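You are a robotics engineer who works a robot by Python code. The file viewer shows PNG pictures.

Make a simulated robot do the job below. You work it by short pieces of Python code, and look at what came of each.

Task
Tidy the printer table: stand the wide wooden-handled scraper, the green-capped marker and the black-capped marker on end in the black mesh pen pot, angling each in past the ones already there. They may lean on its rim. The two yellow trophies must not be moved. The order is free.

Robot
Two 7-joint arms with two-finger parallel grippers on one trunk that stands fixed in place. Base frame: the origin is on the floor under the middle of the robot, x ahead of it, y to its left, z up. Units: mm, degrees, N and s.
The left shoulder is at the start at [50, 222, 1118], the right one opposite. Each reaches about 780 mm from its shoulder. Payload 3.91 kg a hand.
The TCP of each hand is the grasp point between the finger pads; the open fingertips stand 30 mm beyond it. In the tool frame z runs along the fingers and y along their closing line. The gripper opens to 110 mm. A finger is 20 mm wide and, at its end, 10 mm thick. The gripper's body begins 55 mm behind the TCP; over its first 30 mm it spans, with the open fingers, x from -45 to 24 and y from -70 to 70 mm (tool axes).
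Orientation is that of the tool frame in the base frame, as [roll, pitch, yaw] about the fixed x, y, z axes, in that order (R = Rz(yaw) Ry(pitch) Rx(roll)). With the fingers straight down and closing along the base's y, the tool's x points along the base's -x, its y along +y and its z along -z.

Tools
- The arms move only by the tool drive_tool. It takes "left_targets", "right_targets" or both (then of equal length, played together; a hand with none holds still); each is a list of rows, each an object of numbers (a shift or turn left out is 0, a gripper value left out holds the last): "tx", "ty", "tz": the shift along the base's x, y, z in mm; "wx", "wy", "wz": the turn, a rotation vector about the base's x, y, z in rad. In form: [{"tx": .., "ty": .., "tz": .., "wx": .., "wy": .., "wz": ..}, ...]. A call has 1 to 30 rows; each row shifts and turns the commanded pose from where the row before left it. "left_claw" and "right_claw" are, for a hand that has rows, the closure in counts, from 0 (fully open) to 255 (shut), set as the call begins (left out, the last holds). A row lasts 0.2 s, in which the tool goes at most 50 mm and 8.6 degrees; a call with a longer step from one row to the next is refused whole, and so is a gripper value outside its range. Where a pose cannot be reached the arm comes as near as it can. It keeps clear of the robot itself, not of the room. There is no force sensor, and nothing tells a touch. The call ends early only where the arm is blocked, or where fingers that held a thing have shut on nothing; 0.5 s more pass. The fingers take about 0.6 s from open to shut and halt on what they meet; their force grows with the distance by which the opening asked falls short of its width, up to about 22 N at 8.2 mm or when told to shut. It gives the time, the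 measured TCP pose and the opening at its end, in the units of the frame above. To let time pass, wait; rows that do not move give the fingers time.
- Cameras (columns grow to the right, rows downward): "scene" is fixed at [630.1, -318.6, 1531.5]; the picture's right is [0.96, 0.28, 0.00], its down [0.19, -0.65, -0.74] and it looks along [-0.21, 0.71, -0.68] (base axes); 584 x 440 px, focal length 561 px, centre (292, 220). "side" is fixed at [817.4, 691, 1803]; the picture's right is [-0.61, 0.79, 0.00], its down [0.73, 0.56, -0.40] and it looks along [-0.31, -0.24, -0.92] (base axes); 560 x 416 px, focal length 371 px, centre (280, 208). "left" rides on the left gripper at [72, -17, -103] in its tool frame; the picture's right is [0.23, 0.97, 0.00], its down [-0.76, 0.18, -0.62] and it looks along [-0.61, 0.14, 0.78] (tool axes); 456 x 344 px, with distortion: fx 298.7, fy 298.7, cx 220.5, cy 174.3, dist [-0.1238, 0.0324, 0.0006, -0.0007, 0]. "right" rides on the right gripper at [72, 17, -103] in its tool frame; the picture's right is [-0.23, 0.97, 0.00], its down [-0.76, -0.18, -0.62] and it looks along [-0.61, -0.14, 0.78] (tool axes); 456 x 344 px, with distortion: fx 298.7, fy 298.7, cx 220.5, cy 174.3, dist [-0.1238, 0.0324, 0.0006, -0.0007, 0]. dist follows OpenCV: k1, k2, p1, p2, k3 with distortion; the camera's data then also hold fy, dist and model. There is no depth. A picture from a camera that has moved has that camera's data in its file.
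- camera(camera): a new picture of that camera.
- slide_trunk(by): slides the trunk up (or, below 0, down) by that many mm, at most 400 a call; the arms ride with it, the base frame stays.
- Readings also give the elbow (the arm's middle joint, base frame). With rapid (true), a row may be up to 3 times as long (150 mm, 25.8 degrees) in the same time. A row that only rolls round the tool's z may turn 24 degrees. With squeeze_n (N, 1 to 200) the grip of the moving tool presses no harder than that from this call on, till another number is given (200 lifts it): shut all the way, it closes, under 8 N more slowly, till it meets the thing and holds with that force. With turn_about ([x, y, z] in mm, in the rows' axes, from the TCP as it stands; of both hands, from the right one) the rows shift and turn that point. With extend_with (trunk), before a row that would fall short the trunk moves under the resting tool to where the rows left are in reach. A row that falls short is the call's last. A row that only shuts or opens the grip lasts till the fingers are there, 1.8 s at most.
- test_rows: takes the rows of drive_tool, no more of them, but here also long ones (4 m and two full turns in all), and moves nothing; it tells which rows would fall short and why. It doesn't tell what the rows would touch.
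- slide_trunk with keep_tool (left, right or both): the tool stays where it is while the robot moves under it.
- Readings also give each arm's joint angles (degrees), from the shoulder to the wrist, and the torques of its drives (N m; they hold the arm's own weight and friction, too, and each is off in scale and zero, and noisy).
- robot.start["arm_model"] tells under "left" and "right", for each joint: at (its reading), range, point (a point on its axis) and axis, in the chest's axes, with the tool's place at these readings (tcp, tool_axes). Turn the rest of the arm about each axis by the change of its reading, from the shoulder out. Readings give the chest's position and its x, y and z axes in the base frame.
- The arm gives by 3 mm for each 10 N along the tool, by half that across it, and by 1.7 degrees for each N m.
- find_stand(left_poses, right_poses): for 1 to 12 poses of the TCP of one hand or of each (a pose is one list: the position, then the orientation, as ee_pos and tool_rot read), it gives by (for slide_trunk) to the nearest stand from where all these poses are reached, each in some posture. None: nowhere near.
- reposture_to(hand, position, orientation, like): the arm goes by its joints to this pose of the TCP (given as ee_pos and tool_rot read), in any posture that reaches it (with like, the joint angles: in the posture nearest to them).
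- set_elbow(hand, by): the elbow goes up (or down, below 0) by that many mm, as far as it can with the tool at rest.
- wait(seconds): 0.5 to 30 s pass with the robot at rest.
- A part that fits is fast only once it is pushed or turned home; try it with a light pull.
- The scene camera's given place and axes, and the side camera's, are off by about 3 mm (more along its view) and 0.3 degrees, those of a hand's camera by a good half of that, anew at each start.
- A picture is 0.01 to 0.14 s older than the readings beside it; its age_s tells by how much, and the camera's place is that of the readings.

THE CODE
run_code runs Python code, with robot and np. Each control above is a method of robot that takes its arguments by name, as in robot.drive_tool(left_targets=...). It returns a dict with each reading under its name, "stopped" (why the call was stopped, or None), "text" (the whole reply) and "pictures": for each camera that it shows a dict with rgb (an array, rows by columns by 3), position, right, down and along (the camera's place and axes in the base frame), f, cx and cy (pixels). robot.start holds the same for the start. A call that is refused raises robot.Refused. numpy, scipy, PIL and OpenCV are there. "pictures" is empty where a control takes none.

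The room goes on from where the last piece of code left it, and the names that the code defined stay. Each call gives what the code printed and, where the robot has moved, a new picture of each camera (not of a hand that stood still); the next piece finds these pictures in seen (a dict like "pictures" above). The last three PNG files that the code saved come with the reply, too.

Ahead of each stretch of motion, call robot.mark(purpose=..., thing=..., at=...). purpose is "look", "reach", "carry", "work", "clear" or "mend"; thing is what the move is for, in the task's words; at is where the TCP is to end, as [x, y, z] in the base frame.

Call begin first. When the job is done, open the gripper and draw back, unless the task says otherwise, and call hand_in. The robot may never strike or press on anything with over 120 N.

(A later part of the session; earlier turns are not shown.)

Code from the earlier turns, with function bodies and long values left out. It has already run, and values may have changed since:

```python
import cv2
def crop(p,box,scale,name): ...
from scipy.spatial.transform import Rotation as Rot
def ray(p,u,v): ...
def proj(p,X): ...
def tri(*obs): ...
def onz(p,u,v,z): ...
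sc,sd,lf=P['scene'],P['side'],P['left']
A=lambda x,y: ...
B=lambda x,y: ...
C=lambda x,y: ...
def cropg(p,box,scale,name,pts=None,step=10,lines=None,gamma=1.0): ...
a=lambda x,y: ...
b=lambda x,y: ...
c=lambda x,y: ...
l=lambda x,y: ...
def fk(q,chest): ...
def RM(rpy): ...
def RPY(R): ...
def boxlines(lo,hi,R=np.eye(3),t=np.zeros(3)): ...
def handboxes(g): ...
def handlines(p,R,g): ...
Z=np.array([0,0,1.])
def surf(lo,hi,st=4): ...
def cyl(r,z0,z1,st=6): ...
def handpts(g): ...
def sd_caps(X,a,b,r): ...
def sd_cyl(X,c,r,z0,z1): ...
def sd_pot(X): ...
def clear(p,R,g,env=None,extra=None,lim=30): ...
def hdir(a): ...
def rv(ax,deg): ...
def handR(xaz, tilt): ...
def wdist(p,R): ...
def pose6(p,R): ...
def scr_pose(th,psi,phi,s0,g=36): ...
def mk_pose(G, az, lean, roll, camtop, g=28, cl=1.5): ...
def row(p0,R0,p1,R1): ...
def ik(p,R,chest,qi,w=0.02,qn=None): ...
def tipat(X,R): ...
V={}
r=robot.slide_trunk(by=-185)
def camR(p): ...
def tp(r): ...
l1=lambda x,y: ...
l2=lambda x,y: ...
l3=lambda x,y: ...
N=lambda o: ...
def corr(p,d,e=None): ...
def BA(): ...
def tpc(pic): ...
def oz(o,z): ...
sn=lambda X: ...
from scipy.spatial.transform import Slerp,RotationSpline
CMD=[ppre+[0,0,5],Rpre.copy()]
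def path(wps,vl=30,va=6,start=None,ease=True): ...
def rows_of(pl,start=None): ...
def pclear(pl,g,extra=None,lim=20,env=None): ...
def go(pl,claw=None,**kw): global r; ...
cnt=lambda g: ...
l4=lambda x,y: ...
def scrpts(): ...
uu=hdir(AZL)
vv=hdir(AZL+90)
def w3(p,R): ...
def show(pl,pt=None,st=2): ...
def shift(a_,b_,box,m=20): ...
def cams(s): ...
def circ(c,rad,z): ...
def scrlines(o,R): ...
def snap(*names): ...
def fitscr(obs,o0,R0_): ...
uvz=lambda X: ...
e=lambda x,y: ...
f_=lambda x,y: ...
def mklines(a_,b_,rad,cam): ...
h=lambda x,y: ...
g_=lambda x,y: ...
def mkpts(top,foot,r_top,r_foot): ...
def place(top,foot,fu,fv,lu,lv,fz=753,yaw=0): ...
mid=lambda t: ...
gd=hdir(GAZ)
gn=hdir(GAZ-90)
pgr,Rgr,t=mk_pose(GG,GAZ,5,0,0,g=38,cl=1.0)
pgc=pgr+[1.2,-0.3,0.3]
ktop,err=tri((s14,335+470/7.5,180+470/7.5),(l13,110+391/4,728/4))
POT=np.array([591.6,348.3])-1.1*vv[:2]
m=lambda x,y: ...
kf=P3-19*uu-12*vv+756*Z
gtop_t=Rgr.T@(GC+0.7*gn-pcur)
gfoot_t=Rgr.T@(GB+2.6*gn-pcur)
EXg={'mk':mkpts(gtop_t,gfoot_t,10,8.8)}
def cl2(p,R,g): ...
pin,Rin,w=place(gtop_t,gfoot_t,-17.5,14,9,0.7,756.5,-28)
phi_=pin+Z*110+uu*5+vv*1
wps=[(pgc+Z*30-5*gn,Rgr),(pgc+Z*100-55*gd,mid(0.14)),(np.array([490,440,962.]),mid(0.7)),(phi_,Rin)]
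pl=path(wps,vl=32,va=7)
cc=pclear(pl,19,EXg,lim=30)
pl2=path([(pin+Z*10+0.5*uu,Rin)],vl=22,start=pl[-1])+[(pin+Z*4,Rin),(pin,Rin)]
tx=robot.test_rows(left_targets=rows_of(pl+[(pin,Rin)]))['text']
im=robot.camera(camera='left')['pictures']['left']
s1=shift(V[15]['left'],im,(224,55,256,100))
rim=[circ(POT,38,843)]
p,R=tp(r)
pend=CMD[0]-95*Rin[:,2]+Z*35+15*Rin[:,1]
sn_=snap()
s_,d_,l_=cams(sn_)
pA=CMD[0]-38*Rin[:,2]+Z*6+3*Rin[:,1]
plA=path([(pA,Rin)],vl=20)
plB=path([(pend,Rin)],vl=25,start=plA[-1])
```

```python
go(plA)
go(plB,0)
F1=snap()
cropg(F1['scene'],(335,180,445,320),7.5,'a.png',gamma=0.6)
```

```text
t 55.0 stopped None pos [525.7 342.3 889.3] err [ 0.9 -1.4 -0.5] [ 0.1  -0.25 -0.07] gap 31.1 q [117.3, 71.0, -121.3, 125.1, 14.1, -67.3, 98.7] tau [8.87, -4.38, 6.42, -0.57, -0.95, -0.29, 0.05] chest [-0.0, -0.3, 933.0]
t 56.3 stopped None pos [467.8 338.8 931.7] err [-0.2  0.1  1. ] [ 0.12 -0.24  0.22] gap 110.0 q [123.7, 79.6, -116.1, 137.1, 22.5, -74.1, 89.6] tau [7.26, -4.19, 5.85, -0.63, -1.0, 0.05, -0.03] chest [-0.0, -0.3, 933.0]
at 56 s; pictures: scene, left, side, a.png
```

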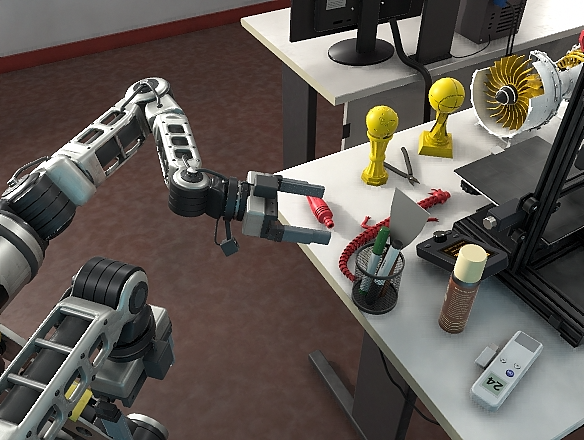

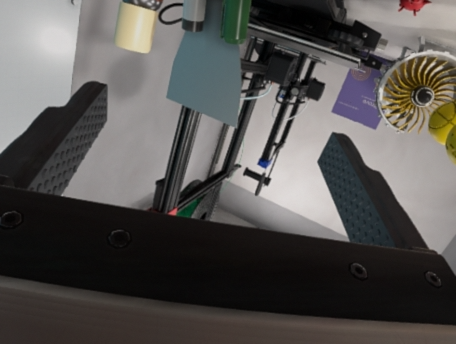

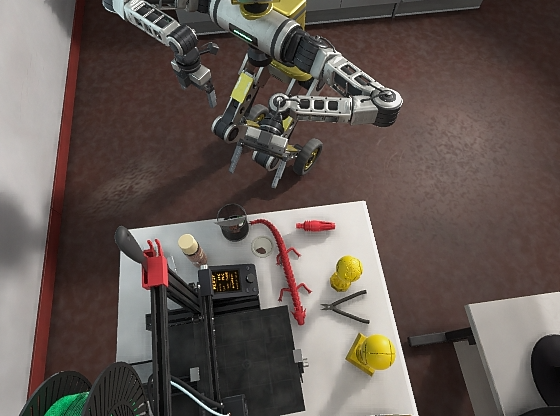

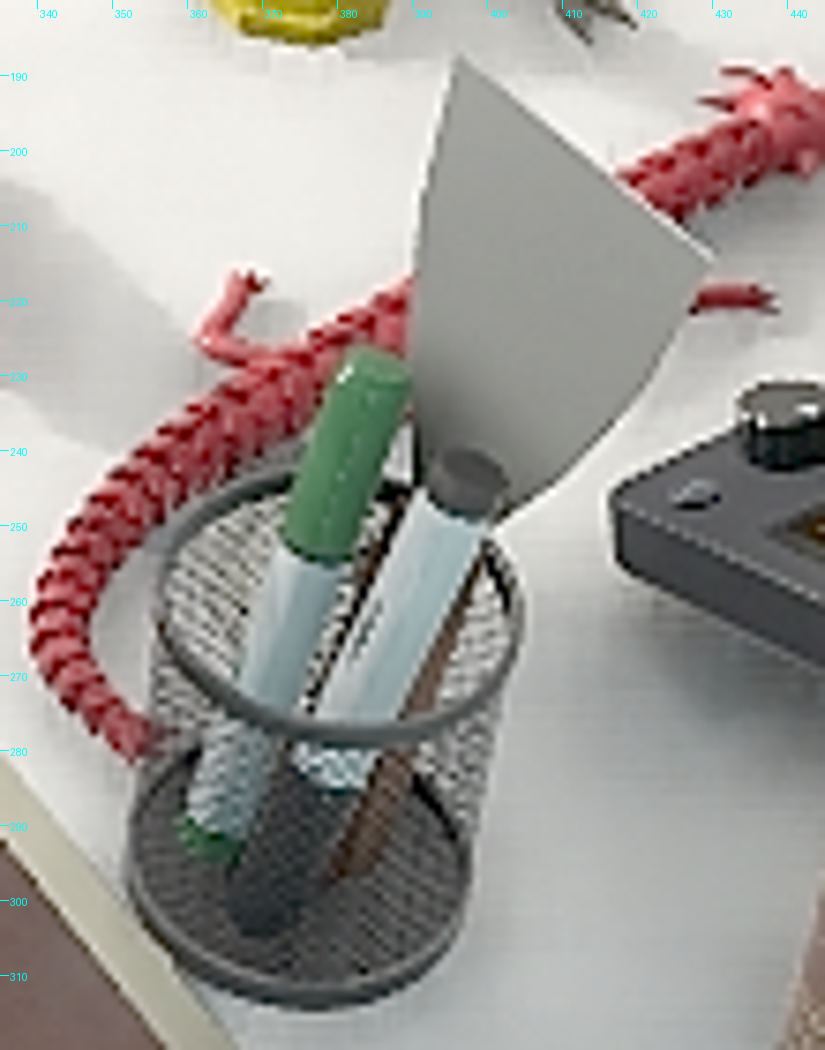

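```python
robot.wait(seconds=2)
F2=snap()
def subshift(a_,b_,box):
    x0,y0,x1,y1=box;g=lambda p:cv2.cvtColor(np.ascontiguousarray(p['rgb'][y0:y1,x0:x1]),cv2.COLOR_RGB2GRAY).astype(np.float32)
    c_,M=cv2.findTransformECC(g(a_),g(b_),np.eye(2,3,dtype=np.float32),cv2.MOTION_TRANSLATION);return M[:,2].round(2),round(c_,2)
print('pot contents',subshift(F1['scene'],F2['scene'],(368,222,405,270)),subshift(F1['left'],F2['left'],(160,0,260,130)))
for nm,bx in dict(trophy1=(360,103,400,186),trophy2=(417,76,468,158),can=(436,242,490,335),remote=(468,330,545,412),dragon=(425,188,452,208),pliers=(398,145,422,188),nozzle=(314,206,336,229)).items(): print(nm,subshift(sc,F2['scene'],bx))
for nm,bx in dict(trophy1=(335,264,366,293),trophy2=(344,332,398,378),nozzle=(295,219,323,233),dragon=(250,217,305,328)).items(): print('side',nm,subshift(sd,F2['side'],bx))
s_,d_,l_=cams(F2)
gt,err=tri((s_,335+375/7.5,180+370/7.5),(l_,234.5,41));gf=onz(s_,335+207/7.5,180+840/7.5,756);print(uvz(gt),err,uvz(gf),'lean',np.degrees(np.arccos((gt-gf)[2]/np.linalg.norm(gt-gf))).round(1),np.degrees(np.arccos((ktop-kf)[2]/np.linalg.norm(ktop-kf))).round(1))
cropg(F2['scene'],(250,60,560,420),3,'a.png',step=50)
```

```text
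pot contents (array([ 0.  , -0.01], dtype=float32), 1.0) (array([ 0.25, -0.37], dtype=float32), 0.99)
trophy1 (array([0.14, 0.04], dtype=float32), 0.99)
trophy2 (array([0., 0.], dtype=float32), 1.0)
can (array([-0.11, -0.02], dtype=float32), 0.86)
remote (array([ 0.18, -0.09], dtype=float32), 0.82)
dragon (array([0.01, 0.01], dtype=float32), 1.0)
pliers (array([-0.02, -0.02], dtype=float32), 1.0)
nozzle (array([-0.02,  0.01], dtype=float32), 1.0)
side trophy1 (array([ 0.15, -0.07], dtype=float32), 0.97)
side trophy2 (array([0.02, 0.03], dtype=float32), 1.0)
side nozzle (array([-0.11,  0.11], dtype=float32), 0.99)
side dragon (array([-0.02, -0.05], dtype=float32), 0.98)
[ 24.2  25.5 882.3] [0.0, 0.0] [-16.1  13.1 756. ] lean 18.4 17.6
at 58 s; pictures: scene, side, a.png
```

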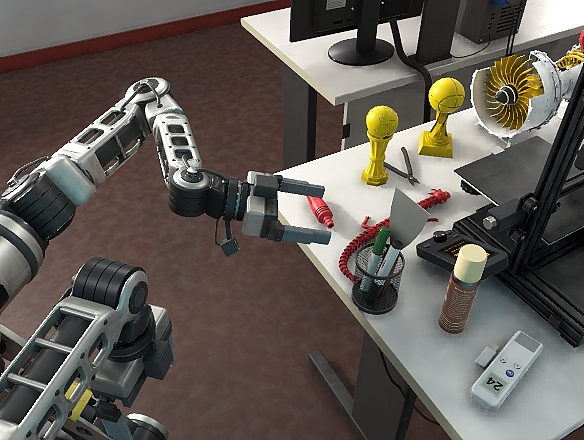

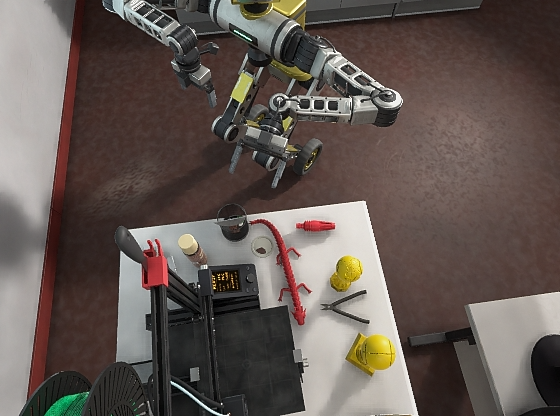

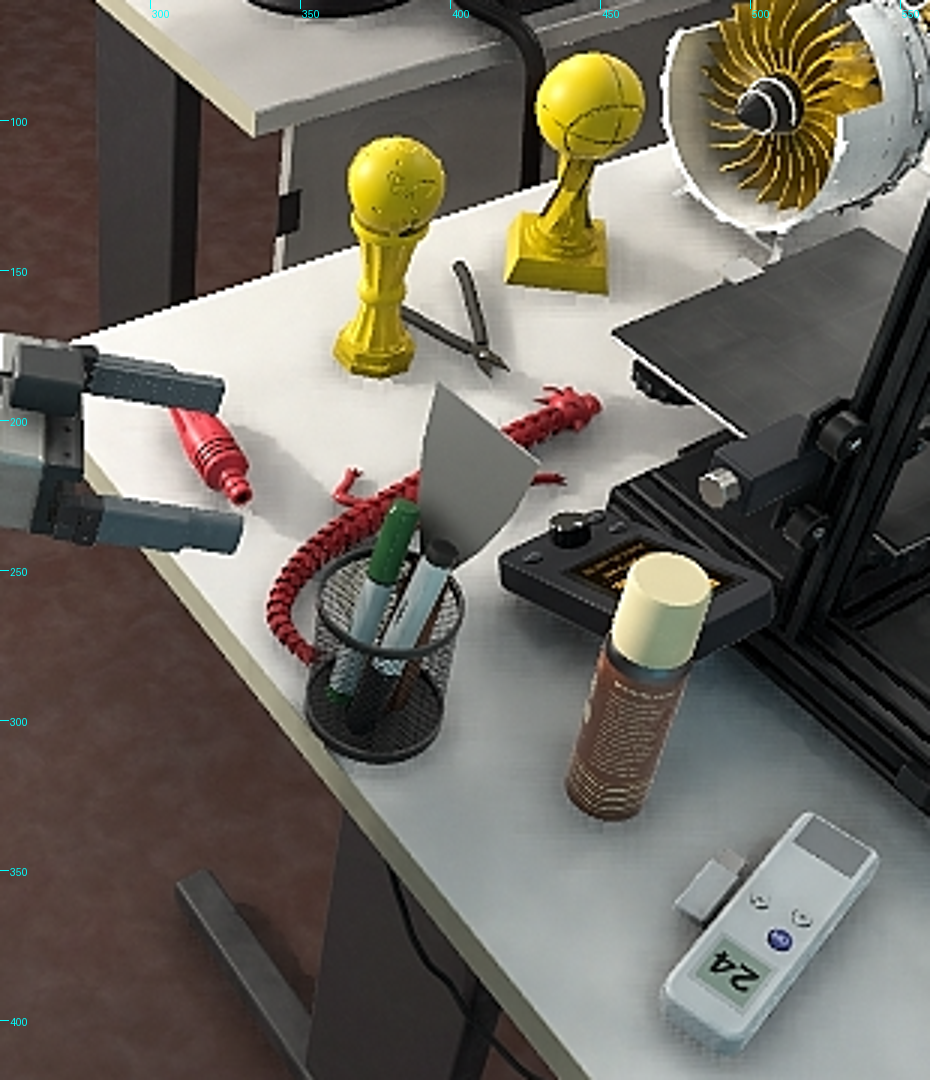

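Request:
hand_in()

```text
Handed in.
```

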